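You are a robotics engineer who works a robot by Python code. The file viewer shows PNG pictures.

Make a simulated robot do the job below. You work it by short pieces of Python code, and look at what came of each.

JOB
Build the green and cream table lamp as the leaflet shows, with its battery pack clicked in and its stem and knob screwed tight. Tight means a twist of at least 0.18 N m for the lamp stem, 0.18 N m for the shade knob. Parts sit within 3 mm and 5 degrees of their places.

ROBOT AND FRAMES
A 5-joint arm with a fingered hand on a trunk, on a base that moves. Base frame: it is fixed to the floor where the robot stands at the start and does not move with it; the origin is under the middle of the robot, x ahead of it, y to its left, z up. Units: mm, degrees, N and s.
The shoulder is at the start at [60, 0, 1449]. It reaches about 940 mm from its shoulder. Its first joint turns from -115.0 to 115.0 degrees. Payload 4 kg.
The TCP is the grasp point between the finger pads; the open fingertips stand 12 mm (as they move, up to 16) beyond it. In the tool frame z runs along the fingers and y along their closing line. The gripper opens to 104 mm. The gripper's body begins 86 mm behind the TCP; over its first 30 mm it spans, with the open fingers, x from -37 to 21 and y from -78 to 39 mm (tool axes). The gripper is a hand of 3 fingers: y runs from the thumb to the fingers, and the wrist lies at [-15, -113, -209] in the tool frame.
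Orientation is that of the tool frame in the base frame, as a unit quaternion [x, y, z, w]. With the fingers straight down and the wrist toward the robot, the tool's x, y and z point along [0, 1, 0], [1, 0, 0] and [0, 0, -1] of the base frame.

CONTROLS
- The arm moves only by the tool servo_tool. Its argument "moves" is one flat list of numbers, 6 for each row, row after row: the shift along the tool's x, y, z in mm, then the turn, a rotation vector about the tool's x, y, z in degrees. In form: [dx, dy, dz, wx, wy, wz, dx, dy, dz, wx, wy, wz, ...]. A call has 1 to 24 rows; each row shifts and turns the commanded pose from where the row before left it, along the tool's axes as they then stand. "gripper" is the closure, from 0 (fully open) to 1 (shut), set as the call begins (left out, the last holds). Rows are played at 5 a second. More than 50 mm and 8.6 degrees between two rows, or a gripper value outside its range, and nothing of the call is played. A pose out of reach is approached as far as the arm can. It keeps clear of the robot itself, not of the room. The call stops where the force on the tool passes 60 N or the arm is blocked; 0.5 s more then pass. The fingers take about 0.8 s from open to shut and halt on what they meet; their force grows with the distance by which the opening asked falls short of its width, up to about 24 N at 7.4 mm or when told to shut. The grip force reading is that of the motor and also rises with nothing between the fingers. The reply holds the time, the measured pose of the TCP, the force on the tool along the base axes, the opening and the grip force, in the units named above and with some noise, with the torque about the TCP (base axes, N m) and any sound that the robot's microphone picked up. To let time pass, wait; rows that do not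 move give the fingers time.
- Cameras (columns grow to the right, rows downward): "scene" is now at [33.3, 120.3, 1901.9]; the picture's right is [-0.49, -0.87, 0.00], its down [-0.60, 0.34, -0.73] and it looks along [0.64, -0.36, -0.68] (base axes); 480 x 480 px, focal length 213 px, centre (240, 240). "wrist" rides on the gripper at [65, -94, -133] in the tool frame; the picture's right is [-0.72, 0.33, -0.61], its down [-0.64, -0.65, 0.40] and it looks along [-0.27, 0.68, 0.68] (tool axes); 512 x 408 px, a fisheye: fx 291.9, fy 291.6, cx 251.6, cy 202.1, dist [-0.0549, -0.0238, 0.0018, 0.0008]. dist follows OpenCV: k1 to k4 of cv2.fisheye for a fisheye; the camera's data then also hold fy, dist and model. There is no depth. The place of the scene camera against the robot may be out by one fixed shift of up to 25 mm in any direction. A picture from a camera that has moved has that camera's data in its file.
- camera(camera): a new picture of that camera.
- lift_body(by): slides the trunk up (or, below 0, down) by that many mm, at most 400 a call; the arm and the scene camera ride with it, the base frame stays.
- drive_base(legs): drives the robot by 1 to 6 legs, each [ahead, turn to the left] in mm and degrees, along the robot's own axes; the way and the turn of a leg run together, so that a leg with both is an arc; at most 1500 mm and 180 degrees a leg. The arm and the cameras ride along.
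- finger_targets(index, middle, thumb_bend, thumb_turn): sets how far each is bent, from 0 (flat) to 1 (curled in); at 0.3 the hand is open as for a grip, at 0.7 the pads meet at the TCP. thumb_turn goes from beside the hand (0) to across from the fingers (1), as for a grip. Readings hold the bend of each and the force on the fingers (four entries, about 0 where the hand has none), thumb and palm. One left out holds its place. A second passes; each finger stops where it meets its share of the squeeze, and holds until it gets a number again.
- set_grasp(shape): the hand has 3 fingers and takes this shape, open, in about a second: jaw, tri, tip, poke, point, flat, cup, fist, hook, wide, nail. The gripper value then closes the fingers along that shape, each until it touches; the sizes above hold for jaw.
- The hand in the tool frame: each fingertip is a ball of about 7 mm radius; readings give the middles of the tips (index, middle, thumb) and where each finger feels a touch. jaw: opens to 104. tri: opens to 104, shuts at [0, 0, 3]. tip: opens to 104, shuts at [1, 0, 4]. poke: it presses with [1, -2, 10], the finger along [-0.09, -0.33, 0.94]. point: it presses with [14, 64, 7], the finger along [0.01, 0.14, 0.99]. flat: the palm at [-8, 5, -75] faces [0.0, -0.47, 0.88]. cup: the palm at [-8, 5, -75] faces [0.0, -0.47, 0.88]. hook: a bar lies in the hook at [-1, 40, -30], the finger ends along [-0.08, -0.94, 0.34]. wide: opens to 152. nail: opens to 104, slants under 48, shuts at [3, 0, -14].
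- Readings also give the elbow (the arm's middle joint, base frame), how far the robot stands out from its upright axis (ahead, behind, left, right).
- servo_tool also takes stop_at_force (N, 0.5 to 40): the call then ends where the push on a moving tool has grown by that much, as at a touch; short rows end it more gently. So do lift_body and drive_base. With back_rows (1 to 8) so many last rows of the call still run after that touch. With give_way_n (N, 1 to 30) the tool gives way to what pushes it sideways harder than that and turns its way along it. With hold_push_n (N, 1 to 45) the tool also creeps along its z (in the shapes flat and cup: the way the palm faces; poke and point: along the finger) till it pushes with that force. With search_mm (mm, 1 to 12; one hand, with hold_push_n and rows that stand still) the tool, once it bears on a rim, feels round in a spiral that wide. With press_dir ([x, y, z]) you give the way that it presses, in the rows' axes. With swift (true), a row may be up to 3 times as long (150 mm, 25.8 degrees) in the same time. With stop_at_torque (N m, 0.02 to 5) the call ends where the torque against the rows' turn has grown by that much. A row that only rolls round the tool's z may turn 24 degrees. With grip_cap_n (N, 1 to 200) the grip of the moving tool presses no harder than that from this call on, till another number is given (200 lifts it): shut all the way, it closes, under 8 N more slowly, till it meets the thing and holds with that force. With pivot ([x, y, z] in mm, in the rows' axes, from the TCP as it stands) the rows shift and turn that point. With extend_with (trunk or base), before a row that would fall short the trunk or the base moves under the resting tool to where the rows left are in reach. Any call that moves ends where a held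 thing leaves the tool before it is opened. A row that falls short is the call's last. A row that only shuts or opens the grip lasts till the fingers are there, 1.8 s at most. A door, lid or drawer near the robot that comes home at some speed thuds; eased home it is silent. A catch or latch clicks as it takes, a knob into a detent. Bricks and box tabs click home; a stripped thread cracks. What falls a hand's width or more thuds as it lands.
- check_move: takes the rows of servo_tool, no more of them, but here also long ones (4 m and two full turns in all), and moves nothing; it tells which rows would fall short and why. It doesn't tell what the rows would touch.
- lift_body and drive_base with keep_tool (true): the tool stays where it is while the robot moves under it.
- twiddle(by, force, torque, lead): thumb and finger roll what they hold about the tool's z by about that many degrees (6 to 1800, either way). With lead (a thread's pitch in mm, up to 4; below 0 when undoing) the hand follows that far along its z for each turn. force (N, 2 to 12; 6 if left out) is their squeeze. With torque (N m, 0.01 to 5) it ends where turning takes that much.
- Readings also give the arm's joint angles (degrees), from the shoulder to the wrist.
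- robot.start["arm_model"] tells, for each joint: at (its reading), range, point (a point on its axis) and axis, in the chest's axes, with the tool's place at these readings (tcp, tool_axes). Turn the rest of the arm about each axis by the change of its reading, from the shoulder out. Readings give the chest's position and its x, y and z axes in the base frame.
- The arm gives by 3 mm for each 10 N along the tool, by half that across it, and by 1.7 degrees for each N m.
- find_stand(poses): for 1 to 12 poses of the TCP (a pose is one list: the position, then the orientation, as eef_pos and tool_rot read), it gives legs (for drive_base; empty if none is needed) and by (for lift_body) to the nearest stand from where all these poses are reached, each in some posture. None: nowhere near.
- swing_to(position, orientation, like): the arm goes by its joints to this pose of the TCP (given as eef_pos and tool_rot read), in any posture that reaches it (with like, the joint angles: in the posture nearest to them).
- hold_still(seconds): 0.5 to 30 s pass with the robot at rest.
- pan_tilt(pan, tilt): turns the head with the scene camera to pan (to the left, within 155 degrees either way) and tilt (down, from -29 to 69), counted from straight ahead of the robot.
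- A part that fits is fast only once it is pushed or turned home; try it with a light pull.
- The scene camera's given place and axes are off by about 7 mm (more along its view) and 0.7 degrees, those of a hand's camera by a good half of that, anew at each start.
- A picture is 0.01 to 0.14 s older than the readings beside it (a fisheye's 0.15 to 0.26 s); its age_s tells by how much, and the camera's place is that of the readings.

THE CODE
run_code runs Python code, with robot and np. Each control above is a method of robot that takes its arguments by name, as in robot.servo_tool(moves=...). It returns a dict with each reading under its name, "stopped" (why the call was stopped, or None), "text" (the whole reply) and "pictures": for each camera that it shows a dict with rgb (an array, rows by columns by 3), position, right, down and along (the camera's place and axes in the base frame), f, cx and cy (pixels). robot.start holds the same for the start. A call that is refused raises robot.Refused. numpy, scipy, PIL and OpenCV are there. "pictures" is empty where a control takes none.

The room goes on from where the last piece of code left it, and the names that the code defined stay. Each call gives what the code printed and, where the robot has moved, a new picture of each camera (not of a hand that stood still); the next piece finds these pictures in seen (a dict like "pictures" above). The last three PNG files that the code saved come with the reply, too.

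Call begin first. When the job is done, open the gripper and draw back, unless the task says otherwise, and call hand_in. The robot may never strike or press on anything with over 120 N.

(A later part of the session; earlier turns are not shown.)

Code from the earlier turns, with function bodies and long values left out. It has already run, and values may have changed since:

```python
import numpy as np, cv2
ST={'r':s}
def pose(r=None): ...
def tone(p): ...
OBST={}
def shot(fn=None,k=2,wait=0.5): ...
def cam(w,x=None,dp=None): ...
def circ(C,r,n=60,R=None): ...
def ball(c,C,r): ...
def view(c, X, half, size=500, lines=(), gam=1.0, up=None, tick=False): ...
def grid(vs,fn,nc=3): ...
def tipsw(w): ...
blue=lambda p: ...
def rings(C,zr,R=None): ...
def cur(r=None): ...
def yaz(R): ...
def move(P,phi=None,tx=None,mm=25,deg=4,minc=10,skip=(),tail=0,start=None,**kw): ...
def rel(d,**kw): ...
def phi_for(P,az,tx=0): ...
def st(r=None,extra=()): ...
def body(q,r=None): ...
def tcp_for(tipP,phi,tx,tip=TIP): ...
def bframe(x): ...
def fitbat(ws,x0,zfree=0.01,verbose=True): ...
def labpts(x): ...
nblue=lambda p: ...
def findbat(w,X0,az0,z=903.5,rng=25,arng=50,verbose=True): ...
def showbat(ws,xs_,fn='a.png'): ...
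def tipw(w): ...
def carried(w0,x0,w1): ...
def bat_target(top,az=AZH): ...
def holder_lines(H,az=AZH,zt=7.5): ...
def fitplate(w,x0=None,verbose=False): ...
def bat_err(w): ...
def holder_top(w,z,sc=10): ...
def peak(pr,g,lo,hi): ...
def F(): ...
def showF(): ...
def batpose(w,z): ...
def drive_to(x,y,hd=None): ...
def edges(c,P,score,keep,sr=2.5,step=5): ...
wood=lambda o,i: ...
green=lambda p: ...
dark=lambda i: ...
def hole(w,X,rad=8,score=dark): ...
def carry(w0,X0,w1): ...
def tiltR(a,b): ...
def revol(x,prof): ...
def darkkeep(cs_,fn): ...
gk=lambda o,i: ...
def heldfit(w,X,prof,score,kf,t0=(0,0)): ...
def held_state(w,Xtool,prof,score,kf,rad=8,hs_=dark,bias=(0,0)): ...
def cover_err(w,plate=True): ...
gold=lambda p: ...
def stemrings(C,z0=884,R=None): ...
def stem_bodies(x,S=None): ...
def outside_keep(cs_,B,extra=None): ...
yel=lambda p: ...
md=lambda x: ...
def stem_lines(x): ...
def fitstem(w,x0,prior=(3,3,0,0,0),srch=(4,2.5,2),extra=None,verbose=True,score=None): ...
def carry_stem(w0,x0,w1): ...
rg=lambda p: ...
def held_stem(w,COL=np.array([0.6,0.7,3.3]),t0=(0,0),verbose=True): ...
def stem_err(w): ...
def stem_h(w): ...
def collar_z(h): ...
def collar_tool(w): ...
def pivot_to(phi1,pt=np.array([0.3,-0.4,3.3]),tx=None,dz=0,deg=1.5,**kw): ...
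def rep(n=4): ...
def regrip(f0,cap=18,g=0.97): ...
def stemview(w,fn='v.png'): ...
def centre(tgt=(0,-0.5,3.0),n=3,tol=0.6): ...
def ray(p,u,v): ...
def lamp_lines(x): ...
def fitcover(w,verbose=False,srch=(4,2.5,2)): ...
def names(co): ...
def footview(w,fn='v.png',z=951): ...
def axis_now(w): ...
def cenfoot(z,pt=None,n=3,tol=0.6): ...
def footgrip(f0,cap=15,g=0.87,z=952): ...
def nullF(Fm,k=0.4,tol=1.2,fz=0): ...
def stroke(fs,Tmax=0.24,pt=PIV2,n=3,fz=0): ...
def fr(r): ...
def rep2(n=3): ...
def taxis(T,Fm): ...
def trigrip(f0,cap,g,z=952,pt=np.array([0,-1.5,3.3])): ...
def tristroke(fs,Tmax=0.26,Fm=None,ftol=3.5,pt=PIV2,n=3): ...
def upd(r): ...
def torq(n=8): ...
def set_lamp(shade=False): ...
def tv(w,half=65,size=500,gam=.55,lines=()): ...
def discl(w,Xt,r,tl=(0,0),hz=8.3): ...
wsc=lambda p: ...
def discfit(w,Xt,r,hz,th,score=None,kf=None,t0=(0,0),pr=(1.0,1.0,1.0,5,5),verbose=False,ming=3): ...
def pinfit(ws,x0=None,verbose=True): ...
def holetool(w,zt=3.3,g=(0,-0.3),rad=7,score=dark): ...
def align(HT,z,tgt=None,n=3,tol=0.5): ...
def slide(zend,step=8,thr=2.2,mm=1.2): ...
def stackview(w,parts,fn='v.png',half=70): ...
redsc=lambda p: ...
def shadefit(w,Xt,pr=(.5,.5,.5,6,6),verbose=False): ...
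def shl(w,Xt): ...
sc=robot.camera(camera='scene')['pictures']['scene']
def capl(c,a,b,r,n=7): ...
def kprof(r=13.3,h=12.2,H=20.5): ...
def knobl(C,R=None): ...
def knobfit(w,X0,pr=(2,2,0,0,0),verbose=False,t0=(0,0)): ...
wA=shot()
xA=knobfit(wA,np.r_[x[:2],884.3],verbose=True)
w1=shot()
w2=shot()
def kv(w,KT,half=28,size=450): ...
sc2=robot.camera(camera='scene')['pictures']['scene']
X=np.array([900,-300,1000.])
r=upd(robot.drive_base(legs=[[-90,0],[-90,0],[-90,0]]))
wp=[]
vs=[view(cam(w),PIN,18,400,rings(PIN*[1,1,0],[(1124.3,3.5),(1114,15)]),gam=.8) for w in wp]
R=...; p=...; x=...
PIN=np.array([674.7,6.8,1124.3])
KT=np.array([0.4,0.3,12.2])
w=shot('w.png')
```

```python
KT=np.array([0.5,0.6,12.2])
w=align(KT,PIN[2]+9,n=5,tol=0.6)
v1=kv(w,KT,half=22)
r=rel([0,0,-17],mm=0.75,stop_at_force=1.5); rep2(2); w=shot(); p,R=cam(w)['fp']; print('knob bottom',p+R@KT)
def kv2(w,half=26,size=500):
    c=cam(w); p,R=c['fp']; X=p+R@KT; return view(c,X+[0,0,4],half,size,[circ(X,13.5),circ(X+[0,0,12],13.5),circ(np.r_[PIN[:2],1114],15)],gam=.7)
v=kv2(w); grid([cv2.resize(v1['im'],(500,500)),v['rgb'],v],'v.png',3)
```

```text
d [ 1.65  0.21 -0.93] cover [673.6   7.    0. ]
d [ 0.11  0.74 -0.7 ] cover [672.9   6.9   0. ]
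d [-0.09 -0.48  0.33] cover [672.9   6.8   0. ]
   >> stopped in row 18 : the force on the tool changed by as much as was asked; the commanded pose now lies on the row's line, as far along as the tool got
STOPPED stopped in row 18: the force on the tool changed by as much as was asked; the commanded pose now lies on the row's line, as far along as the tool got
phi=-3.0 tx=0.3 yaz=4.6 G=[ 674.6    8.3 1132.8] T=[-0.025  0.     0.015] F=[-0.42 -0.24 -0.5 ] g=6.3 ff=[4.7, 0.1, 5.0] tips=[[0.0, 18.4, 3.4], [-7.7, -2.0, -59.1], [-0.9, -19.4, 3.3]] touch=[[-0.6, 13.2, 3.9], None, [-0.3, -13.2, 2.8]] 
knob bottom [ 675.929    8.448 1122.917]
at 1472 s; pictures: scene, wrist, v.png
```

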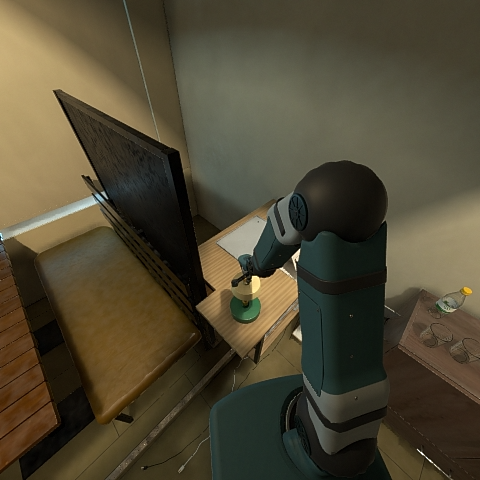

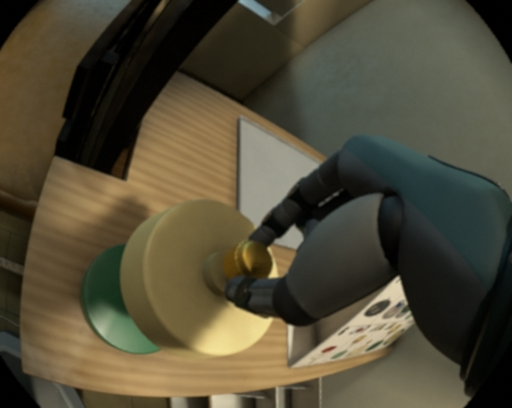

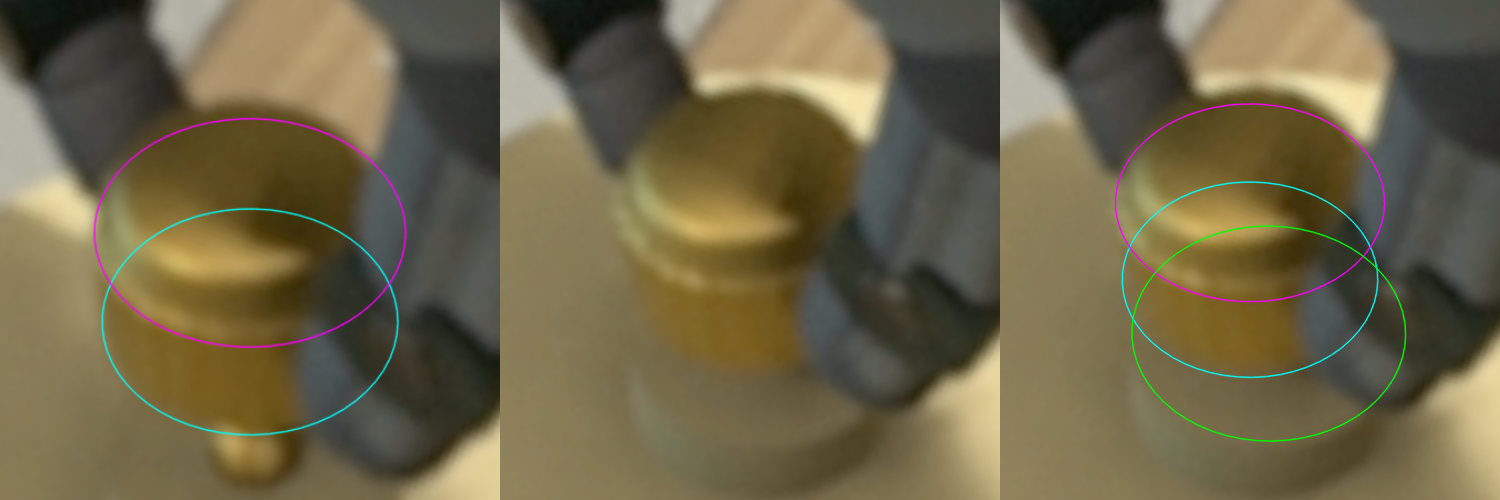

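```python
def kb():
    T,Fm=torq(2); P,R=pose(); print('bottom',(P+R@KT).round(1),'F',Fm,'ff',[ST['r']['finger forces'][i] for i in (0,4)],'touch',ST['r'].get('touch')); return Fm
def wstep(d,**kw):
    return upd(robot.servo_tool(moves=[*map(float,pose()[1].T@np.array(d,float)),0,0,0]+[0]*6,**kw))
wstep([0,0,-1.0]); kb()
wstep([-0.6,-0.8,0]); kb()
wstep([-0.6,-0.8,0]); kb()
w=shot(); v=kv2(w); grid([v['rgb'],v],'v.png',2)
```

```text
bottom [ 676.2    8.3 1121.8] F [-0.2  -0.29 -0.52] ff [4.7, 5.0] touch [[-0.6, 13.2, 4.6], None, [0.9, -13.0, 2.7]]
bottom [ 674.     6.5 1120.7] F [-0.23 -0.17 -0.74] ff [4.9, 4.8] touch [[-1.3, 12.9, 4.1], None, [-0.1, -12.9, 2.6]]
bottom [ 674.8    6.6 1122. ] F [ 0.4   0.16 -0.58] ff [5.3, 4.9] touch [[-0.9, 14.1, 3.8], None, [-0.4, -12.3, 3.2]]
at 1477 s; pictures: scene, wrist, v.png
```

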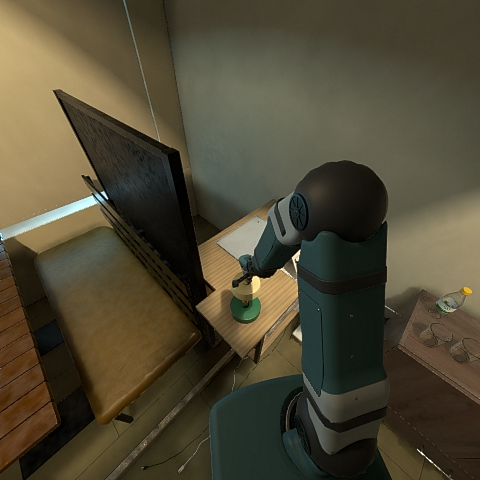

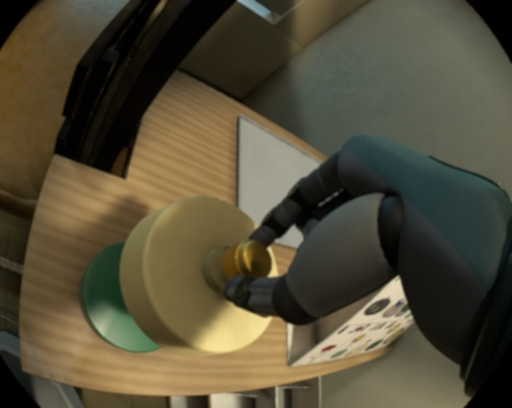

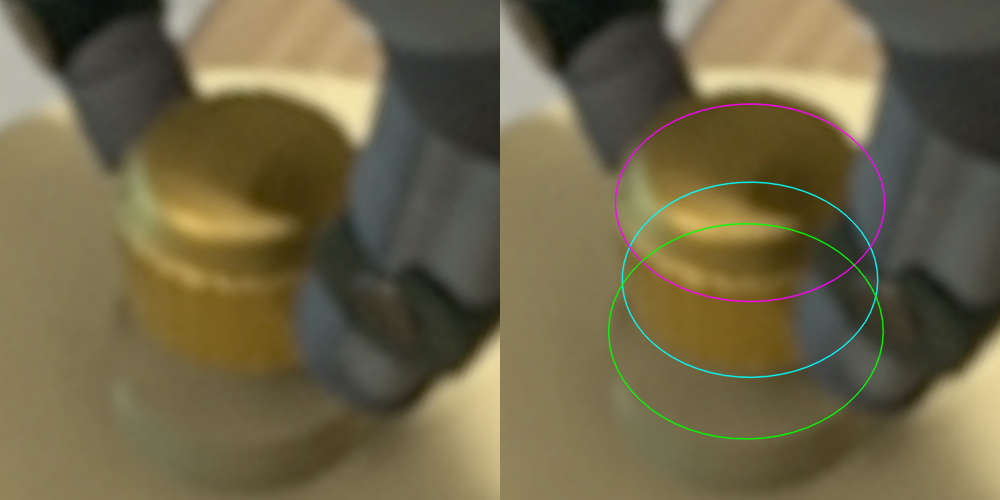

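```python
for i in range(7):
    wstep([0,0,-0.8]); Fm=kb()
    if Fm[2]>1.0: break
w=shot(); v=kv2(w); grid([v['rgb'],v],'v.png',2)
```

```text
bottom [ 674.9    6.7 1121.7] F [ 0.12  0.3  -0.55] ff [5.0, 4.8] touch [[-0.3, 13.6, 4.0], None, [0.6, -12.6, 3.3]]
bottom [ 674.2    5.8 1121.2] F [ 0.07  0.01 -0.55] ff [4.8, 5.0] touch [[-1.1, 12.6, 4.0], None, [-0.1, -13.7, 2.6]]
bottom [ 674.2    6.6 1120.6] F [ 0.1   0.66 -0.34] ff [5.1, 4.8] touch [[-0.2, 12.8, 3.7], None, [0.2, -13.1, 2.8]]
bottom [ 674.5    6.9 1119.7] F [ 0.02  0.68 -1.27] ff [5.0, 4.8] touch [[-0.6, 12.3, 4.2], None, [0.3, -12.8, 2.6]]
bottom [ 674.5    6.5 1119.4] F [ 0.08  2.12 -0.35] ff [5.4, 4.6] touch [[-0.6, 13.3, 3.0], None, [1.1, -12.5, 2.5]]
bottom [ 674.8    4.9 1117.9] F [0.06 0.4  1.89] ff [5.3, 5.1] touch [[-0.6, 12.3, 4.1], None, [1.1, -13.3, 3.2]]
at 1487 s; pictures: scene, wrist, v.png
```

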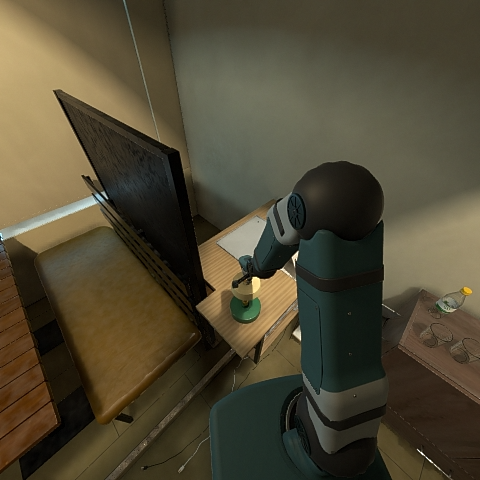

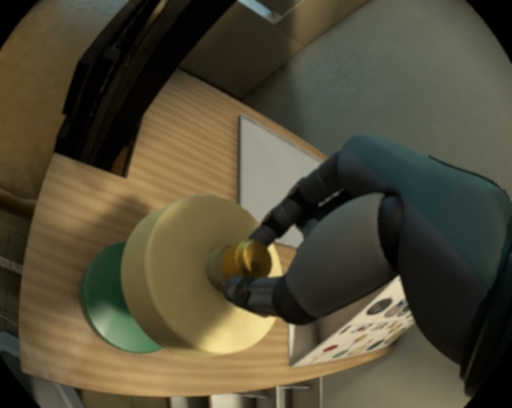

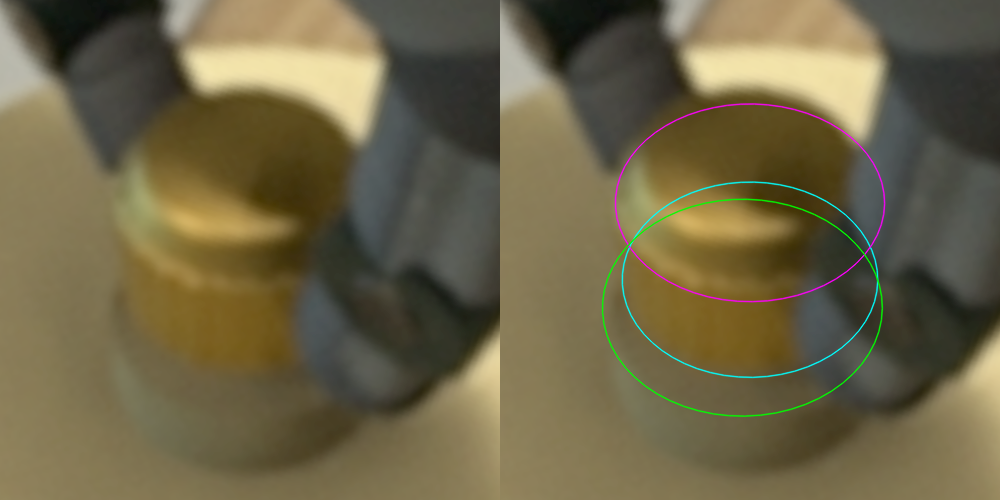

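```python
r=upd(robot.twiddle(by=300,force=5,lead=1.25)); print(r['text'])
w=shot(); v=kv2(w); grid([v['rgb'],v],'v.png',2); p,R=cam(w)['fp']; print(p+R@KT)
```

```text
>> fingers rolled : 300.0
   >> strokes : 9
time: 1505.4
eef_pos: [674.4, 6.0, 1128.5]
tool_rot: [0.679, 0.734, -0.021, 0.017]
wrist_force: [-0.1, -1.4, 0.4]
torque: [-0.01, 0.0, -0.03]
width: 26.3
grip_force: 0.1
shape: tip
bend: [0.59, 0.96, 0.63, 1.0]
finger forces: [0.0, 0.1, 0.0, 0.0, 0.1, 0.0]
fingertips: [[6.1, 21.1, 4.2], [-7.9, -2.9, -52.5], [-7.0, -21.0, 3.2]]
joint angles: [-4.0, 24.8, 0.0, 133.7, 0.0, -15.3, -5.1]
elbow: [398.6, -9.8, 1656.6]
trunk travel left (down, up): [-876.0, 114.0]
robot x, y, heading: [159.5, -2.5, -3.4]
stands out: [557.0, 286.0, 326.0, 326.0]
chest position: [162.1, -5.0, 1362.5]
chest axes: [[0.998, -0.0626, 0.0], [0.0626, 0.998, -0.0001], [0.0, 0.0001, 1.0]]
head pan, tilt: [-9.9, 45.0]
fingers rolled: 300.0
strokes: 9
[ 675.133    5.5   1116.12 ]
at 1506 s; pictures: scene, wrist, v.png
```

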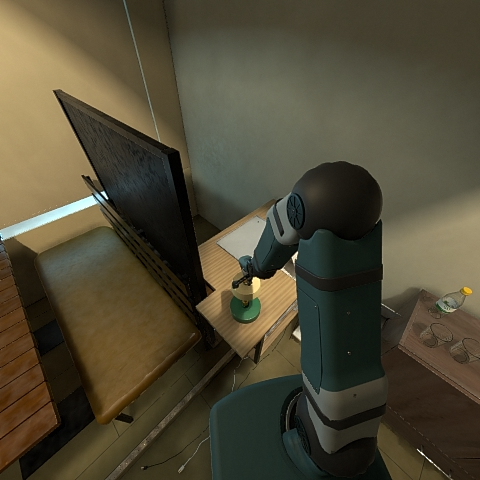

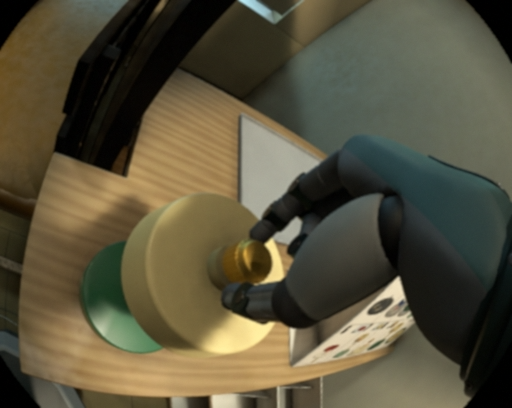

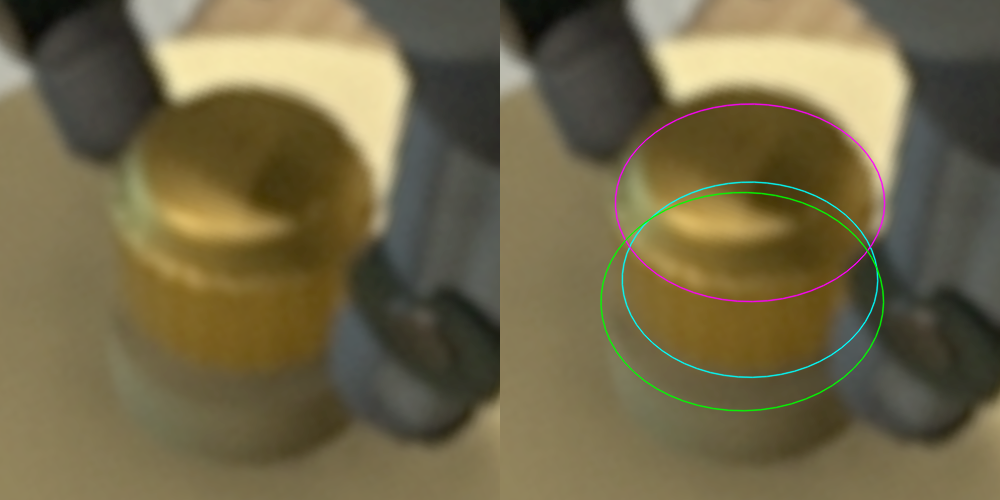

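```python
KW=[w]
def kv3(w,half=24,size=400):
    c=cam(w); return view(c,np.r_[PIN[:2],1120],half,size,[circ(np.r_[PIN[:2],1114],15),circ(np.r_[PIN[:2],1114],13.5),circ(np.r_[PIN[:2],1126],13.5)],gam=.7)
for i in range(3):
    r=upd(robot.twiddle(by=360,force=6,lead=1.25)); print(r['stopped'],r['eef_pos'],r['wrist_force'],r['torque'])
    w=shot(); KW.append(w); p,R=cam(w)['fp']; print(p+R@KT)
    if r['stopped'] or r.get('fingers rolled',360)<350: break
vs=[kv3(k) for k in KW]; grid([v['rgb'] for v in vs]+vs,'v.png',len(vs)); print(r['text'][-300:])
```

```text
>> fingers rolled : 359.0
   >> strokes : 10
None [675.0, 5.7, 1127.3] [1.2, 0.0, 0.3] [0.02, 0.01, 0.02]
[ 675.458    5.624 1114.432]
   >> fingers rolled : 362.0
   >> strokes : 11
None [674.3, 4.8, 1125.1] [-0.2, -0.2, 0.1] [-0.01, -0.03, -0.02]
[ 674.736    5.468 1113.064]
   >> fingers rolled : 97.0
   >> strokes : 3
the wrist has no room to roll [674.3, 4.7, 1124.7] [0.3, 0.2, 0.1] [0.0, -0.04, -0.04]
[ 674.649    5.292 1112.834]
 y, heading: [159.5, -2.5, -3.4]
stands out: [555.0, 286.0, 326.0, 326.0]
chest position: [162.2, -5.1, 1362.5]
chest axes: [[0.998, -0.0626, -0.0001], [0.0626, 0.998, -0.0001], [0.0001, 0.0001, 1.0]]
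head pan, tilt: [-9.9, 45.0]
fingers rolled: 97.0
strokes: 3
stopped: the wrist has no room to roll
at 1569 s; pictures: scene, wrist, v.png
```

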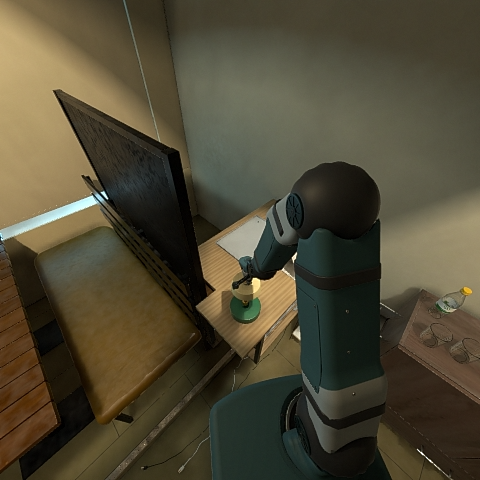

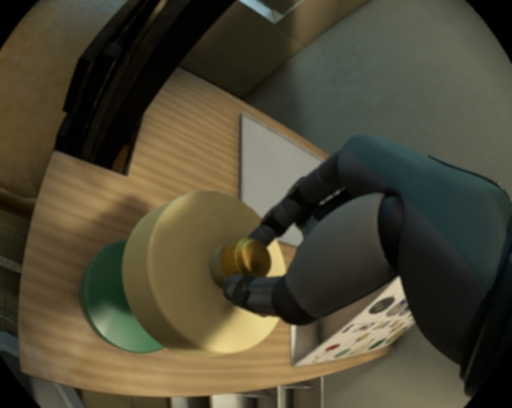

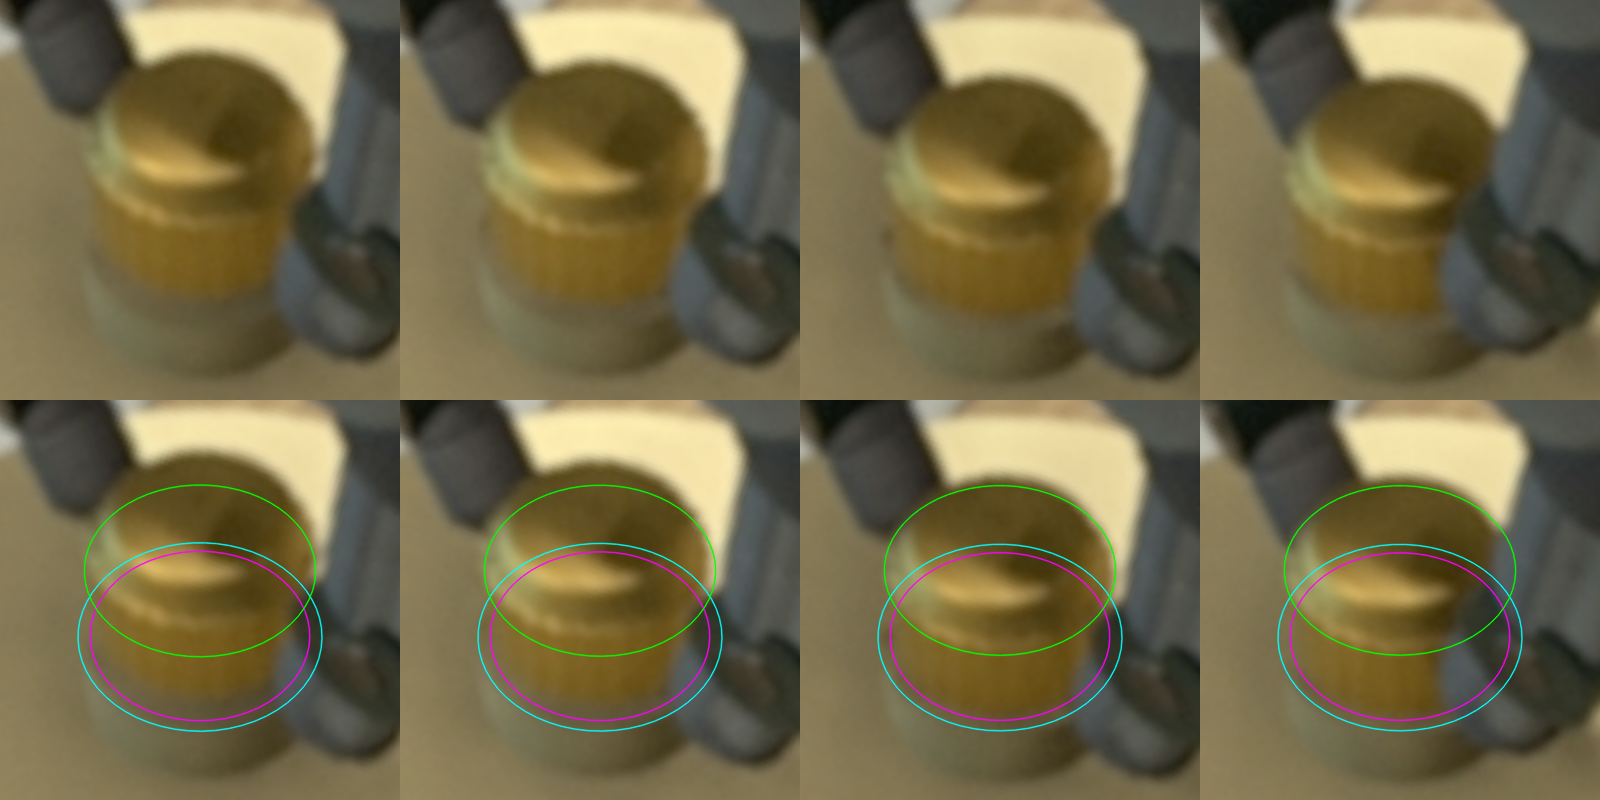

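```python
print(ST['r']['fingertips'],ST['r']['finger forces'])
upd(robot.servo_tool(moves=[0]*6,gripper=0.6)); rep2(1)
rel([0,0,40],mm=6,stop_at_force=2.5,tail=1)
upd(robot.set_grasp(shape='tri')); upd(robot.servo_tool(moves=[0]*6,gripper=0.62))
PLC=np.r_[PIN[:2],0]
TPT=np.array([0,-1.0,3.4])
move(tcp_for(np.r_[PIN[:2],1140],-11,0,TPT),-11,0,mm=8,tail=1)
move(tcp_for(np.r_[PIN[:2],1123],-11,0,TPT),-11,0,mm=3,tail=1,stop_at_force=2)
KP=kprof(13.3,12,20.2)
def cenknob(z=1122.6,pt=TPT,n=4,tol=0.7):
    for i in range(n):
        w=shot(); p,R=cam(w)['fp']; cc=fitcover(w); d=np.r_[PIN[:2],z]-(p+R@pt); print('d',d.round(1),'cover',cc.round(1))
        if np.linalg.norm(d)<tol or i==n-1: break
        rel(d,tail=1,mm=3)
    return w
w=cenknob()
def kv4(w,half=34,size=600):
    c=cam(w); return view(c,np.r_[PIN[:2],1121],half,size,[circ(np.r_[PIN[:2],1114],15),circ(np.r_[PIN[:2],1114],13.5),circ(np.r_[PIN[:2],1126],13.5)]+[ball(c,t,7) for t in tipsw(w)],gam=.7)
v=kv4(w); grid([v['rgb'],v],'v.png',2)
```

```text
[[0.0, 17.4, 3.9], [-8.4, -1.1, -58.9], [1.0, -19.1, 2.2]] [6.2, 0.0, 0.0, 0.1, 6.2, 0.0]
phi=-3.1 tx=0.4 yaz=4.4 G=[ 673.8    5.  1121.7] T=[-0.02  0.02  0.02] F=[-0.32 -0.46 -0.01] g=0.1 ff=[0.0, 0.0, 0.0] tips=[[0.4, 28.7, 3.7], [-8.9, -3.6, -47.1], [0.2, -29.4, 2.7]] touch=None 
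d [ 1.1  1.  -0.2] cover [673.1   6.9   0. ]
d [-0.2  0.3  1. ] cover [673.    6.7   0. ]
d [ 0.6 -0.2  0.2] cover [672.4   6.2   0. ]
d [-1.5 -0.2 -0. ] cover [673.6   6.4   0. ]
at 1582 s; pictures: scene, wrist, v.png
```

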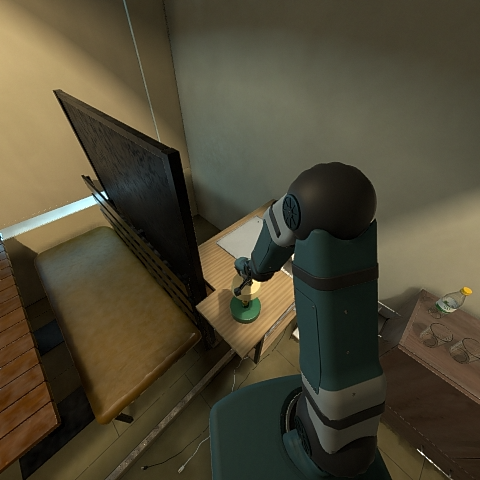

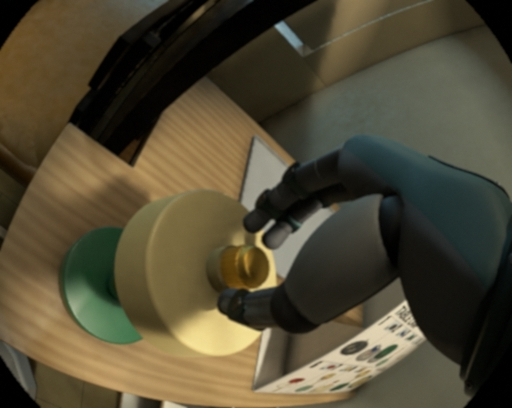

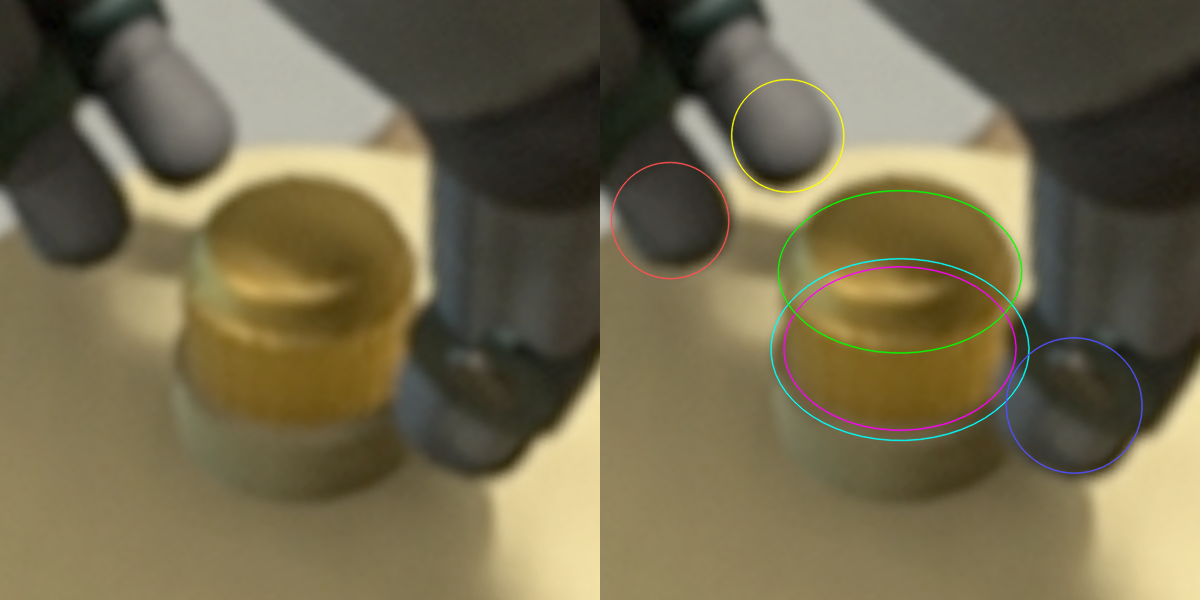

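```python
TPT=np.array([0,0.6,3.4]); PIV3=np.array([0,0.5,3.3])
def knobgrip(f0,cap,g,z=1122.7):
    if ST['r']['width']<31:
        upd(robot.servo_tool(moves=[0]*6,gripper=0.8)); upd(robot.servo_tool(moves=[0]*6,gripper=0.64))
    if abs(cur()[1]-f0)>0.5: pivot_to(f0,pt=PIV3,deg=2.5)
    w=cenknob(z,TPT)
    upd(robot.servo_tool(moves=[0]*6,gripper=0.72)); upd(robot.servo_tool(moves=[0]*18,gripper=0.82,grip_cap_n=5)); T,Fm,G=rep2(1)
    if np.linalg.norm(Fm[:2])>1.2: rel(np.clip(Fm*[0.35,0.35,0],-1.5,1.5))
    upd(robot.servo_tool(moves=[0]*24,gripper=g,grip_cap_n=cap)); upd(robot.hold_still(seconds=1))
    return rep2(2)
def knobstroke(fs,Tmax=0.245,ftol=1.8,n=3):
    Tp=-1; Fm=F()
    for f in fs:
        if np.linalg.norm(Fm[:2])>ftol: rel(np.clip(Fm*[0.25,0.25,0],-1.2,1.2))
        pivot_to(f,pt=PIV3,deg=0.8); T,Fm,G=rep2(n); Ta=taxis(T,Fm); print('   Taxis',round(Ta,3))
        if np.linalg.norm(Fm[:2])>4.5 or abs(Fm[2])>7 or Ta>Tmax or Ta<Tp-0.05: break
        Tp=max(Tp,Ta)
T,Fm,G=knobgrip(-11,16,0.88)
if np.linalg.norm(Fm)<4: knobstroke((-8.5,-6,-3.5,-1))
```

```text
d [-3.  -0.6  0.1] cover [673.6   6.4   0. ]
d [ 0.6 -0.  -0.5] cover [672.9   7.2   0. ]
d [-0.7  0.4  0.2] cover [673.6   6.7   0. ]
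d [ 0.2  1.1 -0.7] cover [673.5   5.6   0. ]
phi=-11.1 tx=-0.4 yaz=15.6 G=[ 673.3    6.2 1122.9] T=[ 0.01  0.02 -0.04] F=[-0.91 -1.23  0.13] g=4.9 ff=[1.2, 1.3, 4.0] tips=[[8.5, 17.4, 3.3], [-8.7, 17.7, 3.4], [0.5, -18.8, 2.5]] touch=[[7.0, 13.9, 4.6], [-6.9, 12.2, 3.4], [1.3, -13.8, 1.8]] 
phi=-11.1 tx=-0.3 yaz=15.7 G=[ 673.6    6.1 1122. ] T=[0.015 0.005 0.015] F=[-0.66 -1.14 -0.08] g=16.0 ff=[7.0, 5.6, 13.5] tips=[[7.7, 16.6, 3.0], [-9.0, 17.3, 3.1], [-1.1, -17.7, 3.3]] touch=[[8.0, 13.2, 3.6], [-7.1, 13.0, 3.1], [1.3, -13.0, 2.5]] 
phi=-8.5 tx=0.2 yaz=12.2 G=[ 672.5    6.1 1123. ] T=[-0.003 -0.003  0.043] F=[-0.11  0.33 -2.62] g=16.1 ff=[7.5, 5.8, 12.8] tips=[[9.3, 17.0, 2.2], [-9.2, 15.4, 3.0], [0.3, -17.1, 2.7]] touch=[[6.9, 13.9, 4.7], [-5.7, 13.6, 2.7], [1.2, -11.7, 2.1]] 
   Taxis 0.042
phi=-6.2 tx=-0.2 yaz=9.0 G=[ 672.4    6.6 1122.8] T=[-0.013  0.02   0.067] F=[-0.35  0.22 -0.84] g=15.9 ff=[6.8, 6.5, 12.9] tips=[[9.3, 17.0, 2.2], [-9.2, 15.4, 3.0], [-1.2, -16.5, 3.1]] touch=[[6.8, 13.4, 4.1], [-5.9, 13.0, 2.7], [0.2, -11.2, 2.7]] 
   Taxis 0.067
phi=-3.3 tx=-0.3 yaz=4.7 G=[ 672.6    6.8 1123. ] T=[-0.01   0.007  0.09 ] F=[-1.77  0.93 -0.88] g=15.7 ff=[6.5, 6.1, 13.3] tips=[[9.3, 17.0, 2.2], [-9.2, 15.4, 3.0], [-1.2, -16.5, 3.1]] touch=[[7.0, 12.4, 3.0], [-5.7, 13.3, 3.5], [-1.0, -11.5, 2.2]] 
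   Taxis 0.088
phi=-1.1 tx=-0.2 yaz=1.6 G=[ 672.1    7.2 1123.1] T=[-0.027 -0.033  0.113] F=[-0.17  0.31 -0.55] g=15.5 ff=[7.9, 7.1, 13.1] tips=[[9.3, 17.0, 2.2], [-9.1, 16.8, 2.5], [-0.3, -16.9, 1.7]] touch=[[6.6, 14.0, 2.7], [-6.1, 12.9, 3.1], [-1.3, -12.0, 1.0]] 
   Taxis 0.112
at 1603 s; pictures: scene, wrist
```

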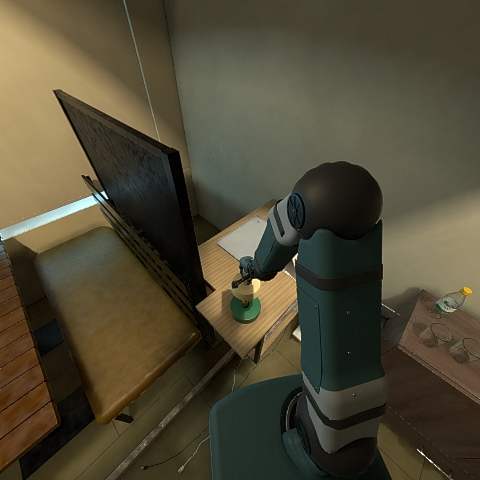

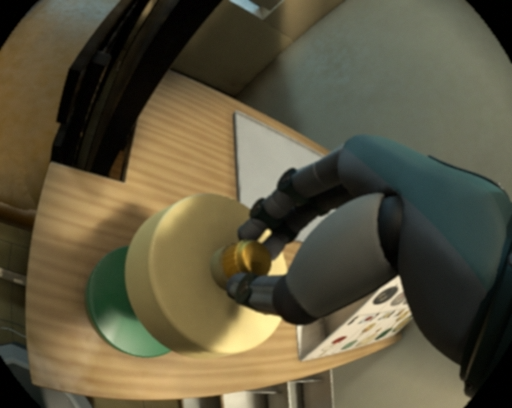

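```python
knobstroke((1.5,4,6.5,9,11.5,14))
```

```text
phi=1.5 tx=-0.0 yaz=-2.0 G=[ 674.8    7.6 1124.6] T=[-0.027 -0.003  0.127] F=[ 0.64 -0.8  -0.08] g=16.0 ff=[8.4, 8.3, 13.1] tips=[[9.3, 17.0, 2.2], [-9.1, 16.8, 2.5], [-0.3, -16.9, 1.7]] touch=[[7.0, 12.4, 2.6], [-5.7, 13.3, 4.4], [-0.6, -12.1, 1.7]] 
   Taxis 0.126
phi=4.1 tx=-0.0 yaz=-5.8 G=[ 674.9    8.1 1125. ] T=[-0.05  -0.003  0.143] F=[ 0.29 -0.14 -0.8 ] g=15.2 ff=[8.2, 7.9, 13.2] tips=[[9.3, 15.4, 3.2], [-8.4, 17.4, 2.8], [-0.3, -16.9, 1.7]] touch=[[5.3, 12.7, 3.0], [-5.7, 13.4, 5.3], [0.4, -12.0, 1.8]] 
   Taxis 0.143
phi=6.4 tx=-0.0 yaz=-9.2 G=[ 675.     8.2 1125.1] T=[-0.067 -0.003  0.187] F=[ 0.35  0.26 -0.17] g=16.2 ff=[8.4, 8.1, 13.5] tips=[[9.3, 15.4, 3.2], [-8.5, 16.9, 3.8], [-0.1, -16.6, 3.3]] touch=[[6.3, 13.0, 3.4], [-6.2, 14.4, 5.5], [-0.1, -12.8, 2.9]] 
   Taxis 0.187
phi=8.9 tx=-0.0 yaz=-12.6 G=[ 672.     7.1 1124.1] T=[-0.057 -0.007  0.173] F=[-1.85 -0.23 -2.31] g=15.9 ff=[7.7, 7.1, 14.5] tips=[[9.3, 15.4, 3.2], [-9.2, 17.0, 2.7], [0.0, -17.4, 1.5]] touch=[[5.9, 13.0, 3.1], [-6.6, 12.5, 3.8], [0.4, -11.2, 1.9]] 
   Taxis 0.172
phi=11.3 tx=-0.2 yaz=-15.7 G=[ 673.3    9.2 1124.5] T=[-0.05  -0.037  0.197] F=[ 0.39  2.5  -0.06] g=16.1 ff=[9.4, 7.5, 13.6] tips=[[9.3, 15.4, 3.2], [-9.2, 17.0, 2.7], [0.0, -17.4, 1.5]] touch=[[6.7, 12.9, 2.9], [-5.4, 13.0, 5.2], [0.9, -12.0, 3.0]] 
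   Taxis 0.193
phi=14.0 tx=-0.1 yaz=-19.4 G=[ 673.5    9.7 1124.9] T=[-0.063 -0.01   0.19 ] F=[-0.36  0.09 -2.43] g=16.4 ff=[8.2, 7.9, 13.9] tips=[[10.2, 16.5, 3.4], [-9.2, 17.0, 2.7], [0.0, -17.4, 1.5]] touch=[[5.4, 13.1, 2.8], [-7.0, 13.2, 4.7], [-0.5, -12.1, 2.9]] 
   Taxis 0.191
at 1620 s; pictures: scene, wrist
```

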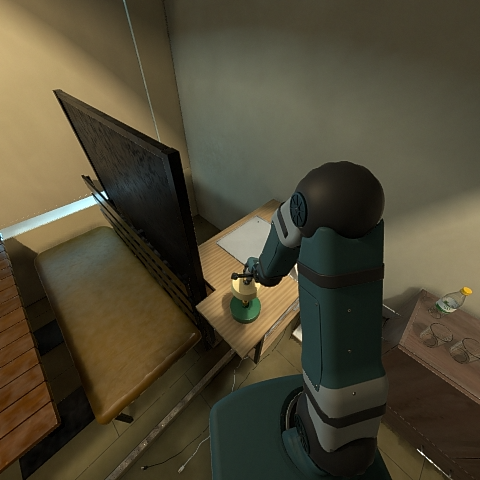

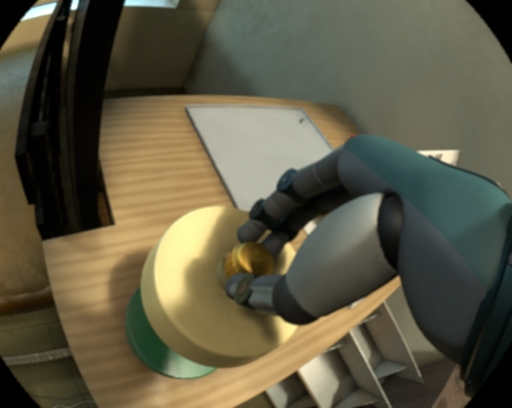

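```python
T,Fm,G=knobgrip(-11,19,0.9,z=1122.3)
if np.linalg.norm(Fm)<4: knobstroke((-8,-5,-2.5,0,2,4,6,8,10,12),Tmax=0.25,n=4)
```

```text
d [ 1.6 -0.9 -1.5] cover [673.3   7.    0. ]
d [0.1 0.7 1.1] cover [673.    6.9   0. ]
d [-0.7 -0.9 -0.3] cover [674.2   7.1   0. ]
d [-0.5  0.3 -1.4] cover [673.9   6.7   0. ]
phi=-10.9 tx=0.0 yaz=15.6 G=[ 672.9    5.7 1122.9] T=[ 0.01 -0.01  0.  ] F=[-1.38 -0.09 -0.11] g=5.3 ff=[1.5, 1.3, 4.1] tips=[[9.1, 19.3, 4.0], [-9.4, 18.0, 3.2], [-0.4, -18.0, 3.4]] touch=[[5.5, 13.9, 3.9], [-6.0, 12.9, 2.9], [-0.5, -11.8, 2.8]] 
phi=-10.9 tx=0.1 yaz=15.7 G=[ 672.5    5.8 1122.6] T=[0.   0.03 0.04] F=[-1.94 -1.2   0.15] g=19.2 ff=[8.1, 8.1, 18.1] tips=[[8.6, 16.3, 2.6], [-8.1, 17.2, 3.0], [-0.5, -16.2, 2.9]] touch=[[6.1, 12.7, 3.9], [-5.7, 12.3, 3.1], [-0.5, -10.9, 3.0]] 
phi=-8.0 tx=-0.3 yaz=11.7 G=[ 672.1    6.8 1123.3] T=[-0.02   0.002  0.103] F=[-2.04 -0.31  0.18] g=19.3 ff=[8.0, 9.0, 19.0] tips=[[8.6, 16.3, 2.6], [-8.1, 17.2, 3.0], [0.0, -15.9, 2.6]] touch=[[6.6, 13.1, 3.8], [-8.0, 12.1, 3.1], [-0.1, -11.3, 2.7]] 
   Taxis 0.104
phi=-5.1 tx=0.1 yaz=7.4 G=[ 671.8    6.9 1123.5] T=[-0.03  -0.038  0.16 ] F=[ 1.04 -2.48  0.05] g=19.4 ff=[8.9, 10.9, 18.7] tips=[[8.6, 16.3, 2.6], [-8.1, 17.2, 3.0], [0.0, -15.9, 2.6]] touch=[[6.1, 14.0, 3.9], [-7.8, 13.3, 3.3], [-0.6, -10.8, 2.7]] 
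   Taxis 0.166
phi=-2.3 tx=0.1 yaz=3.5 G=[ 671.8    6.8 1123.3] T=[-0.042 -0.017  0.21 ] F=[ 0.52 -2.88  0.29] g=19.0 ff=[9.5, 10.6, 19.8] tips=[[8.6, 16.3, 2.6], [-8.1, 17.2, 3.0], [1.8, -16.2, 2.9]] touch=[[6.3, 13.9, 3.8], [-8.2, 13.8, 2.8], [0.7, -11.0, 2.7]] 
   Taxis 0.217
phi=-0.1 tx=-0.2 yaz=0.1 G=[ 672.3    7.8 1122.7] T=[-0.035 -0.03   0.222] F=[-1.24  1.1   0.18] g=19.2 ff=[11.0, 10.3, 19.5] tips=[[7.9, 17.6, 4.2], [-8.1, 17.2, 3.0], [-0.1, -15.8, 3.0]] touch=[[5.3, 14.5, 4.8], [-6.7, 12.7, 3.3], [1.1, -11.6, 2.8]] 
   Taxis 0.221
phi=2.0 tx=0.3 yaz=-2.9 G=[ 671.7    6.4 1123.7] T=[-0.045 -0.038  0.217] F=[-0.69  1.25  0.28] g=19.4 ff=[10.3, 8.8, 19.0] tips=[[10.8, 16.3, 3.9], [-8.9, 16.5, 3.4], [0.5, -16.0, 3.1]] touch=[[6.8, 14.6, 4.2], [-6.9, 12.1, 2.5], [0.9, -10.8, 2.9]] 
   Taxis 0.213
phi=4.1 tx=0.2 yaz=-6.1 G=[ 671.5    5.  1123.4] T=[-0.048 -0.028  0.188] F=[-2.32  0.04  0.1 ] g=19.1 ff=[11.0, 9.3, 19.7] tips=[[9.2, 18.9, 4.2], [-8.9, 16.6, 2.2], [0.5, -16.0, 3.1]] touch=[[6.3, 13.7, 3.7], [-6.3, 12.7, 4.3], [1.8, -11.5, 2.9]] 
   Taxis 0.182
phi=6.0 tx=0.1 yaz=-8.8 G=[ 671.2    4.9 1123.6] T=[-0.05  -0.078  0.135] F=[ 0.69 -0.24  0.27] g=19.6 ff=[10.5, 9.0, 18.6] tips=[[7.8, 18.0, 4.9], [-9.4, 17.1, 3.1], [-0.2, -15.6, 2.8]] touch=[[7.2, 13.5, 3.9], [-4.9, 14.1, 4.7], [1.4, -11.5, 3.2]] 
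   Taxis 0.138
at 1658 s; pictures: scene, wrist
```

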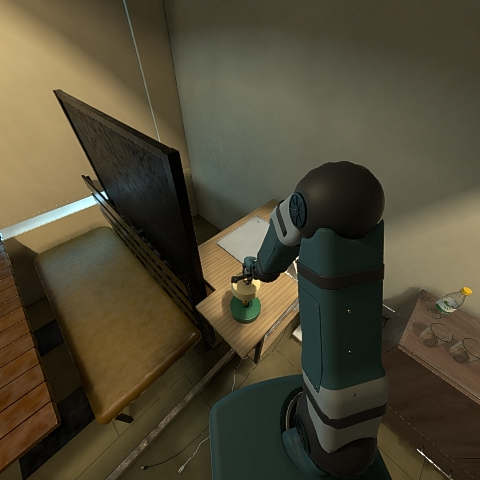

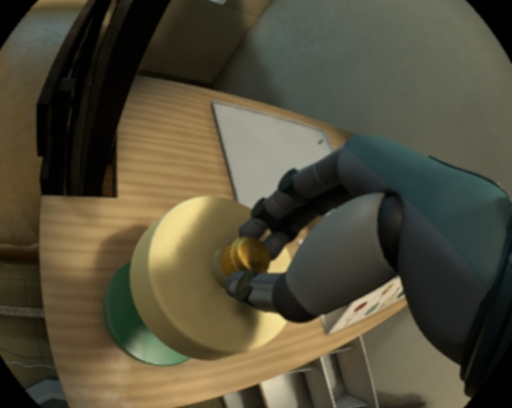

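```python
T,Fm,G=knobgrip(-10,18,0.9,z=1122.0)
if np.linalg.norm(Fm)<4: knobstroke((-6.5,-3.5,-1,1,3,5,7,9),Tmax=0.245,n=4)
```

```text
d [ 2.   1.8 -1.2] cover [673.    6.3   0. ]
d [ 0.5 -0.3 -0.4] cover [673.    6.2   0. ]
d [ 0.6 -0.3 -0.4] cover [673.   6.   0.]
d [-0.4 -0.3  0.8] cover [672.7   6.2   0. ]
phi=-10.0 tx=0.2 yaz=14.5 G=[ 674.3    6.5 1120.7] T=[-0.05  0.01  0.  ] F=[-2.08 -0.35  0.3 ] g=4.8 ff=[1.1, 0.8, 4.1] tips=[[9.0, 16.8, 4.1], [-8.8, 17.7, 4.4], [-0.2, -20.6, 3.0]] touch=[[6.9, 10.7, 4.4], [-6.6, 12.5, 3.2], [-0.7, -13.7, 2.9]] 
phi=-10.0 tx=0.1 yaz=14.5 G=[ 673.8    6.4 1120.7] T=[ 0.02  -0.005 -0.055] F=[-1.4   0.28  0.15] g=17.9 ff=[8.9, 7.5, 16.6] tips=[[8.6, 16.7, 4.2], [-8.8, 15.8, 3.4], [0.4, -18.2, 2.9]] touch=[[7.2, 11.8, 3.8], [-5.8, 12.0, 2.8], [0.1, -13.5, 2.8]] 
phi=-6.5 tx=-0.3 yaz=9.5 G=[ 673.9    7.1 1120.5] T=[0.005 0.015 0.008] F=[-3.32  0.71  0.13] g=17.8 ff=[8.0, 6.3, 17.1] tips=[[9.2, 15.5, 2.6], [-8.8, 15.8, 3.4], [-0.9, -17.9, 2.7]] touch=[[7.3, 11.4, 4.7], [-6.8, 11.8, 4.2], [-1.3, -12.4, 2.4]] 
   Taxis 0.009
phi=-3.5 tx=-0.1 yaz=5.4 G=[ 674.2    6.1 1121.2] T=[-0.005 -0.025  0.095] F=[-1.36  0.25  0.11] g=17.6 ff=[9.5, 7.9, 16.0] tips=[[9.2, 15.5, 2.6], [-7.6, 16.1, 2.8], [-1.1, -17.8, 2.9]] touch=[[6.7, 11.0, 4.0], [-6.4, 11.8, 2.8], [-0.7, -12.7, 1.5]] 
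   Taxis 0.094
phi=-1.1 tx=-0.1 yaz=1.8 G=[ 672.8    9.2 1120.6] T=[-0.02  -0.028  0.14 ] F=[ 0.03 -0.26  0.56] g=18.2 ff=[10.0, 6.8, 15.4] tips=[[9.2, 15.5, 2.6], [-9.1, 16.4, 2.5], [-0.8, -18.2, 2.4]] touch=[[6.7, 11.3, 3.9], [-6.8, 12.4, 3.7], [-0.2, -12.3, 2.9]] 
   Taxis 0.14
phi=0.9 tx=-0.1 yaz=-1.3 G=[ 672.8    9.6 1120.7] T=[-0.042 -0.015  0.182] F=[-0.26 -1.28  0.16] g=18.2 ff=[9.4, 7.6, 15.5] tips=[[9.2, 15.5, 2.6], [-9.1, 16.4, 2.5], [-0.1, -17.9, 2.9]] touch=[[5.7, 10.6, 3.6], [-6.8, 12.5, 2.9], [-0.1, -12.7, 2.1]] 
   Taxis 0.185
phi=3.3 tx=-0.2 yaz=-4.5 G=[ 673.2    9.9 1120.7] T=[-0.062 -0.008  0.202] F=[-2.1  -1.4   0.06] g=17.8 ff=[9.0, 7.8, 16.9] tips=[[8.6, 14.8, 3.2], [-9.1, 16.4, 2.5], [-0.1, -17.9, 2.9]] touch=[[5.9, 10.9, 2.8], [-7.2, 12.2, 2.6], [0.9, -12.7, 2.2]] 
   Taxis 0.209
phi=5.0 tx=0.1 yaz=-7.1 G=[ 672.9    9.8 1120.7] T=[-0.058 -0.055  0.238] F=[1.36 2.01 0.28] g=18.0 ff=[12.1, 9.5, 16.1] tips=[[8.0, 15.3, 3.1], [-9.1, 16.4, 2.5], [-0.1, -17.9, 2.9]] touch=[[5.9, 12.2, 3.7], [-6.5, 11.3, 4.5], [1.1, -12.6, 2.6]] 
   Taxis 0.232
phi=7.1 tx=0.0 yaz=-10.0 G=[ 673.     9.3 1120.7] T=[-0.088 -0.055  0.205] F=[0.28 1.33 0.41] g=18.1 ff=[11.0, 11.0, 16.7] tips=[[8.0, 15.3, 3.1], [-10.1, 16.8, 3.3], [-0.8, -18.0, 3.6]] touch=[[6.1, 11.9, 2.8], [-7.6, 13.0, 5.1], [-0.6, -12.8, 3.5]] 
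   Taxis 0.203
phi=8.8 tx=-0.1 yaz=-12.5 G=[ 673.     9.2 1120.8] T=[-0.105 -0.07   0.248] F=[1.4  1.47 0.73] g=17.8 ff=[11.7, 11.4, 16.2] tips=[[8.1, 14.8, 4.3], [-10.1, 16.8, 3.3], [-1.6, -17.4, 2.6]] touch=[[7.0, 11.8, 3.2], [-6.9, 12.6, 5.4], [-0.3, -12.9, 2.8]] 
   Taxis 0.244
at 1698 s; pictures: scene, wrist
```

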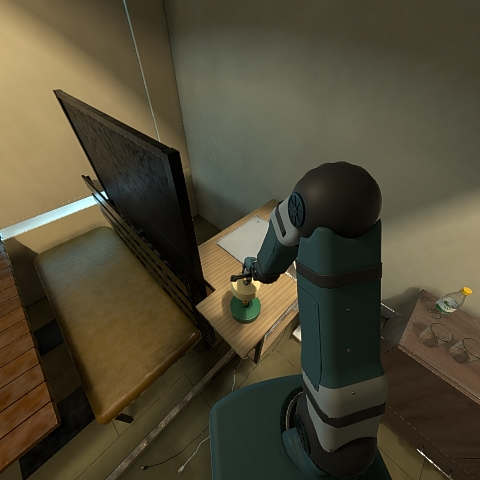

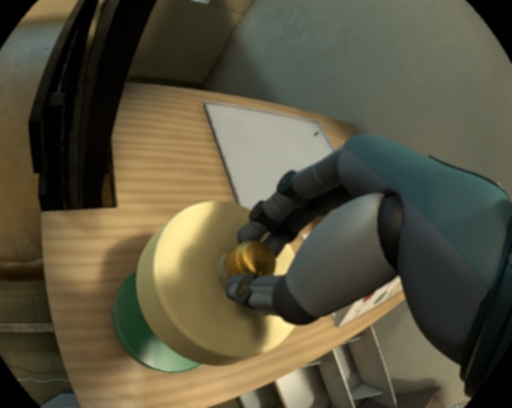

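```python
rep2(10)
upd(robot.servo_tool(moves=[0]*6,gripper=0.8)); upd(robot.servo_tool(moves=[0]*6,gripper=0.6)); rep2(10)
rel([0,0,50],mm=6,stop_at_force=2.5,tail=1)
wf=[]
for P,f,t in (([690,0,1185],0,0),([640,-10,1165],-20,0)):
    move(P,f,t,tail=1); wf.append(shot())
C=PIN*[1,1,0]
vs=[view(cam(w),C+[0,0,1100],75,600,rings(C,[(1126,13.4),(1114.3,15),(1102.5,54),(1069,58.5)]),gam=.8) for w in wf]
grid([v['rgb'] for v in vs]+vs,'v.png',2); print([fitcover(w) for w in wf])
```

```text
phi=8.8 tx=-0.0 yaz=-12.5 G=[ 673.     9.  1120.8] T=[-0.089 -0.067  0.255] F=[1.38 1.02 0.54] g=18.1 ff=[11.6, 10.7, 16.3] tips=[[8.1, 14.8, 4.3], [-10.1, 16.8, 3.3], [0.1, -17.8, 2.9]] touch=[[7.0, 11.8, 2.6], [-6.9, 12.8, 4.8], [-0.5, -13.0, 3.1]] 
phi=9.0 tx=0.3 yaz=-12.8 G=[ 672.5    7.5 1120.7] T=[-0.004  0.007 -0.006] F=[-0.04  0.02 -0.09] g=0.0 ff=[0.0, 0.0, 0.0] tips=[[8.2, 28.1, 3.6], [-9.2, 27.9, 4.2], [-0.1, -28.9, 2.5]] touch=None 
[array([673.228,   6.256,   0.   ]), array([674.158,   6.73 ,   0.   ])]
at 1717 s; pictures: scene, wrist, v.png
```

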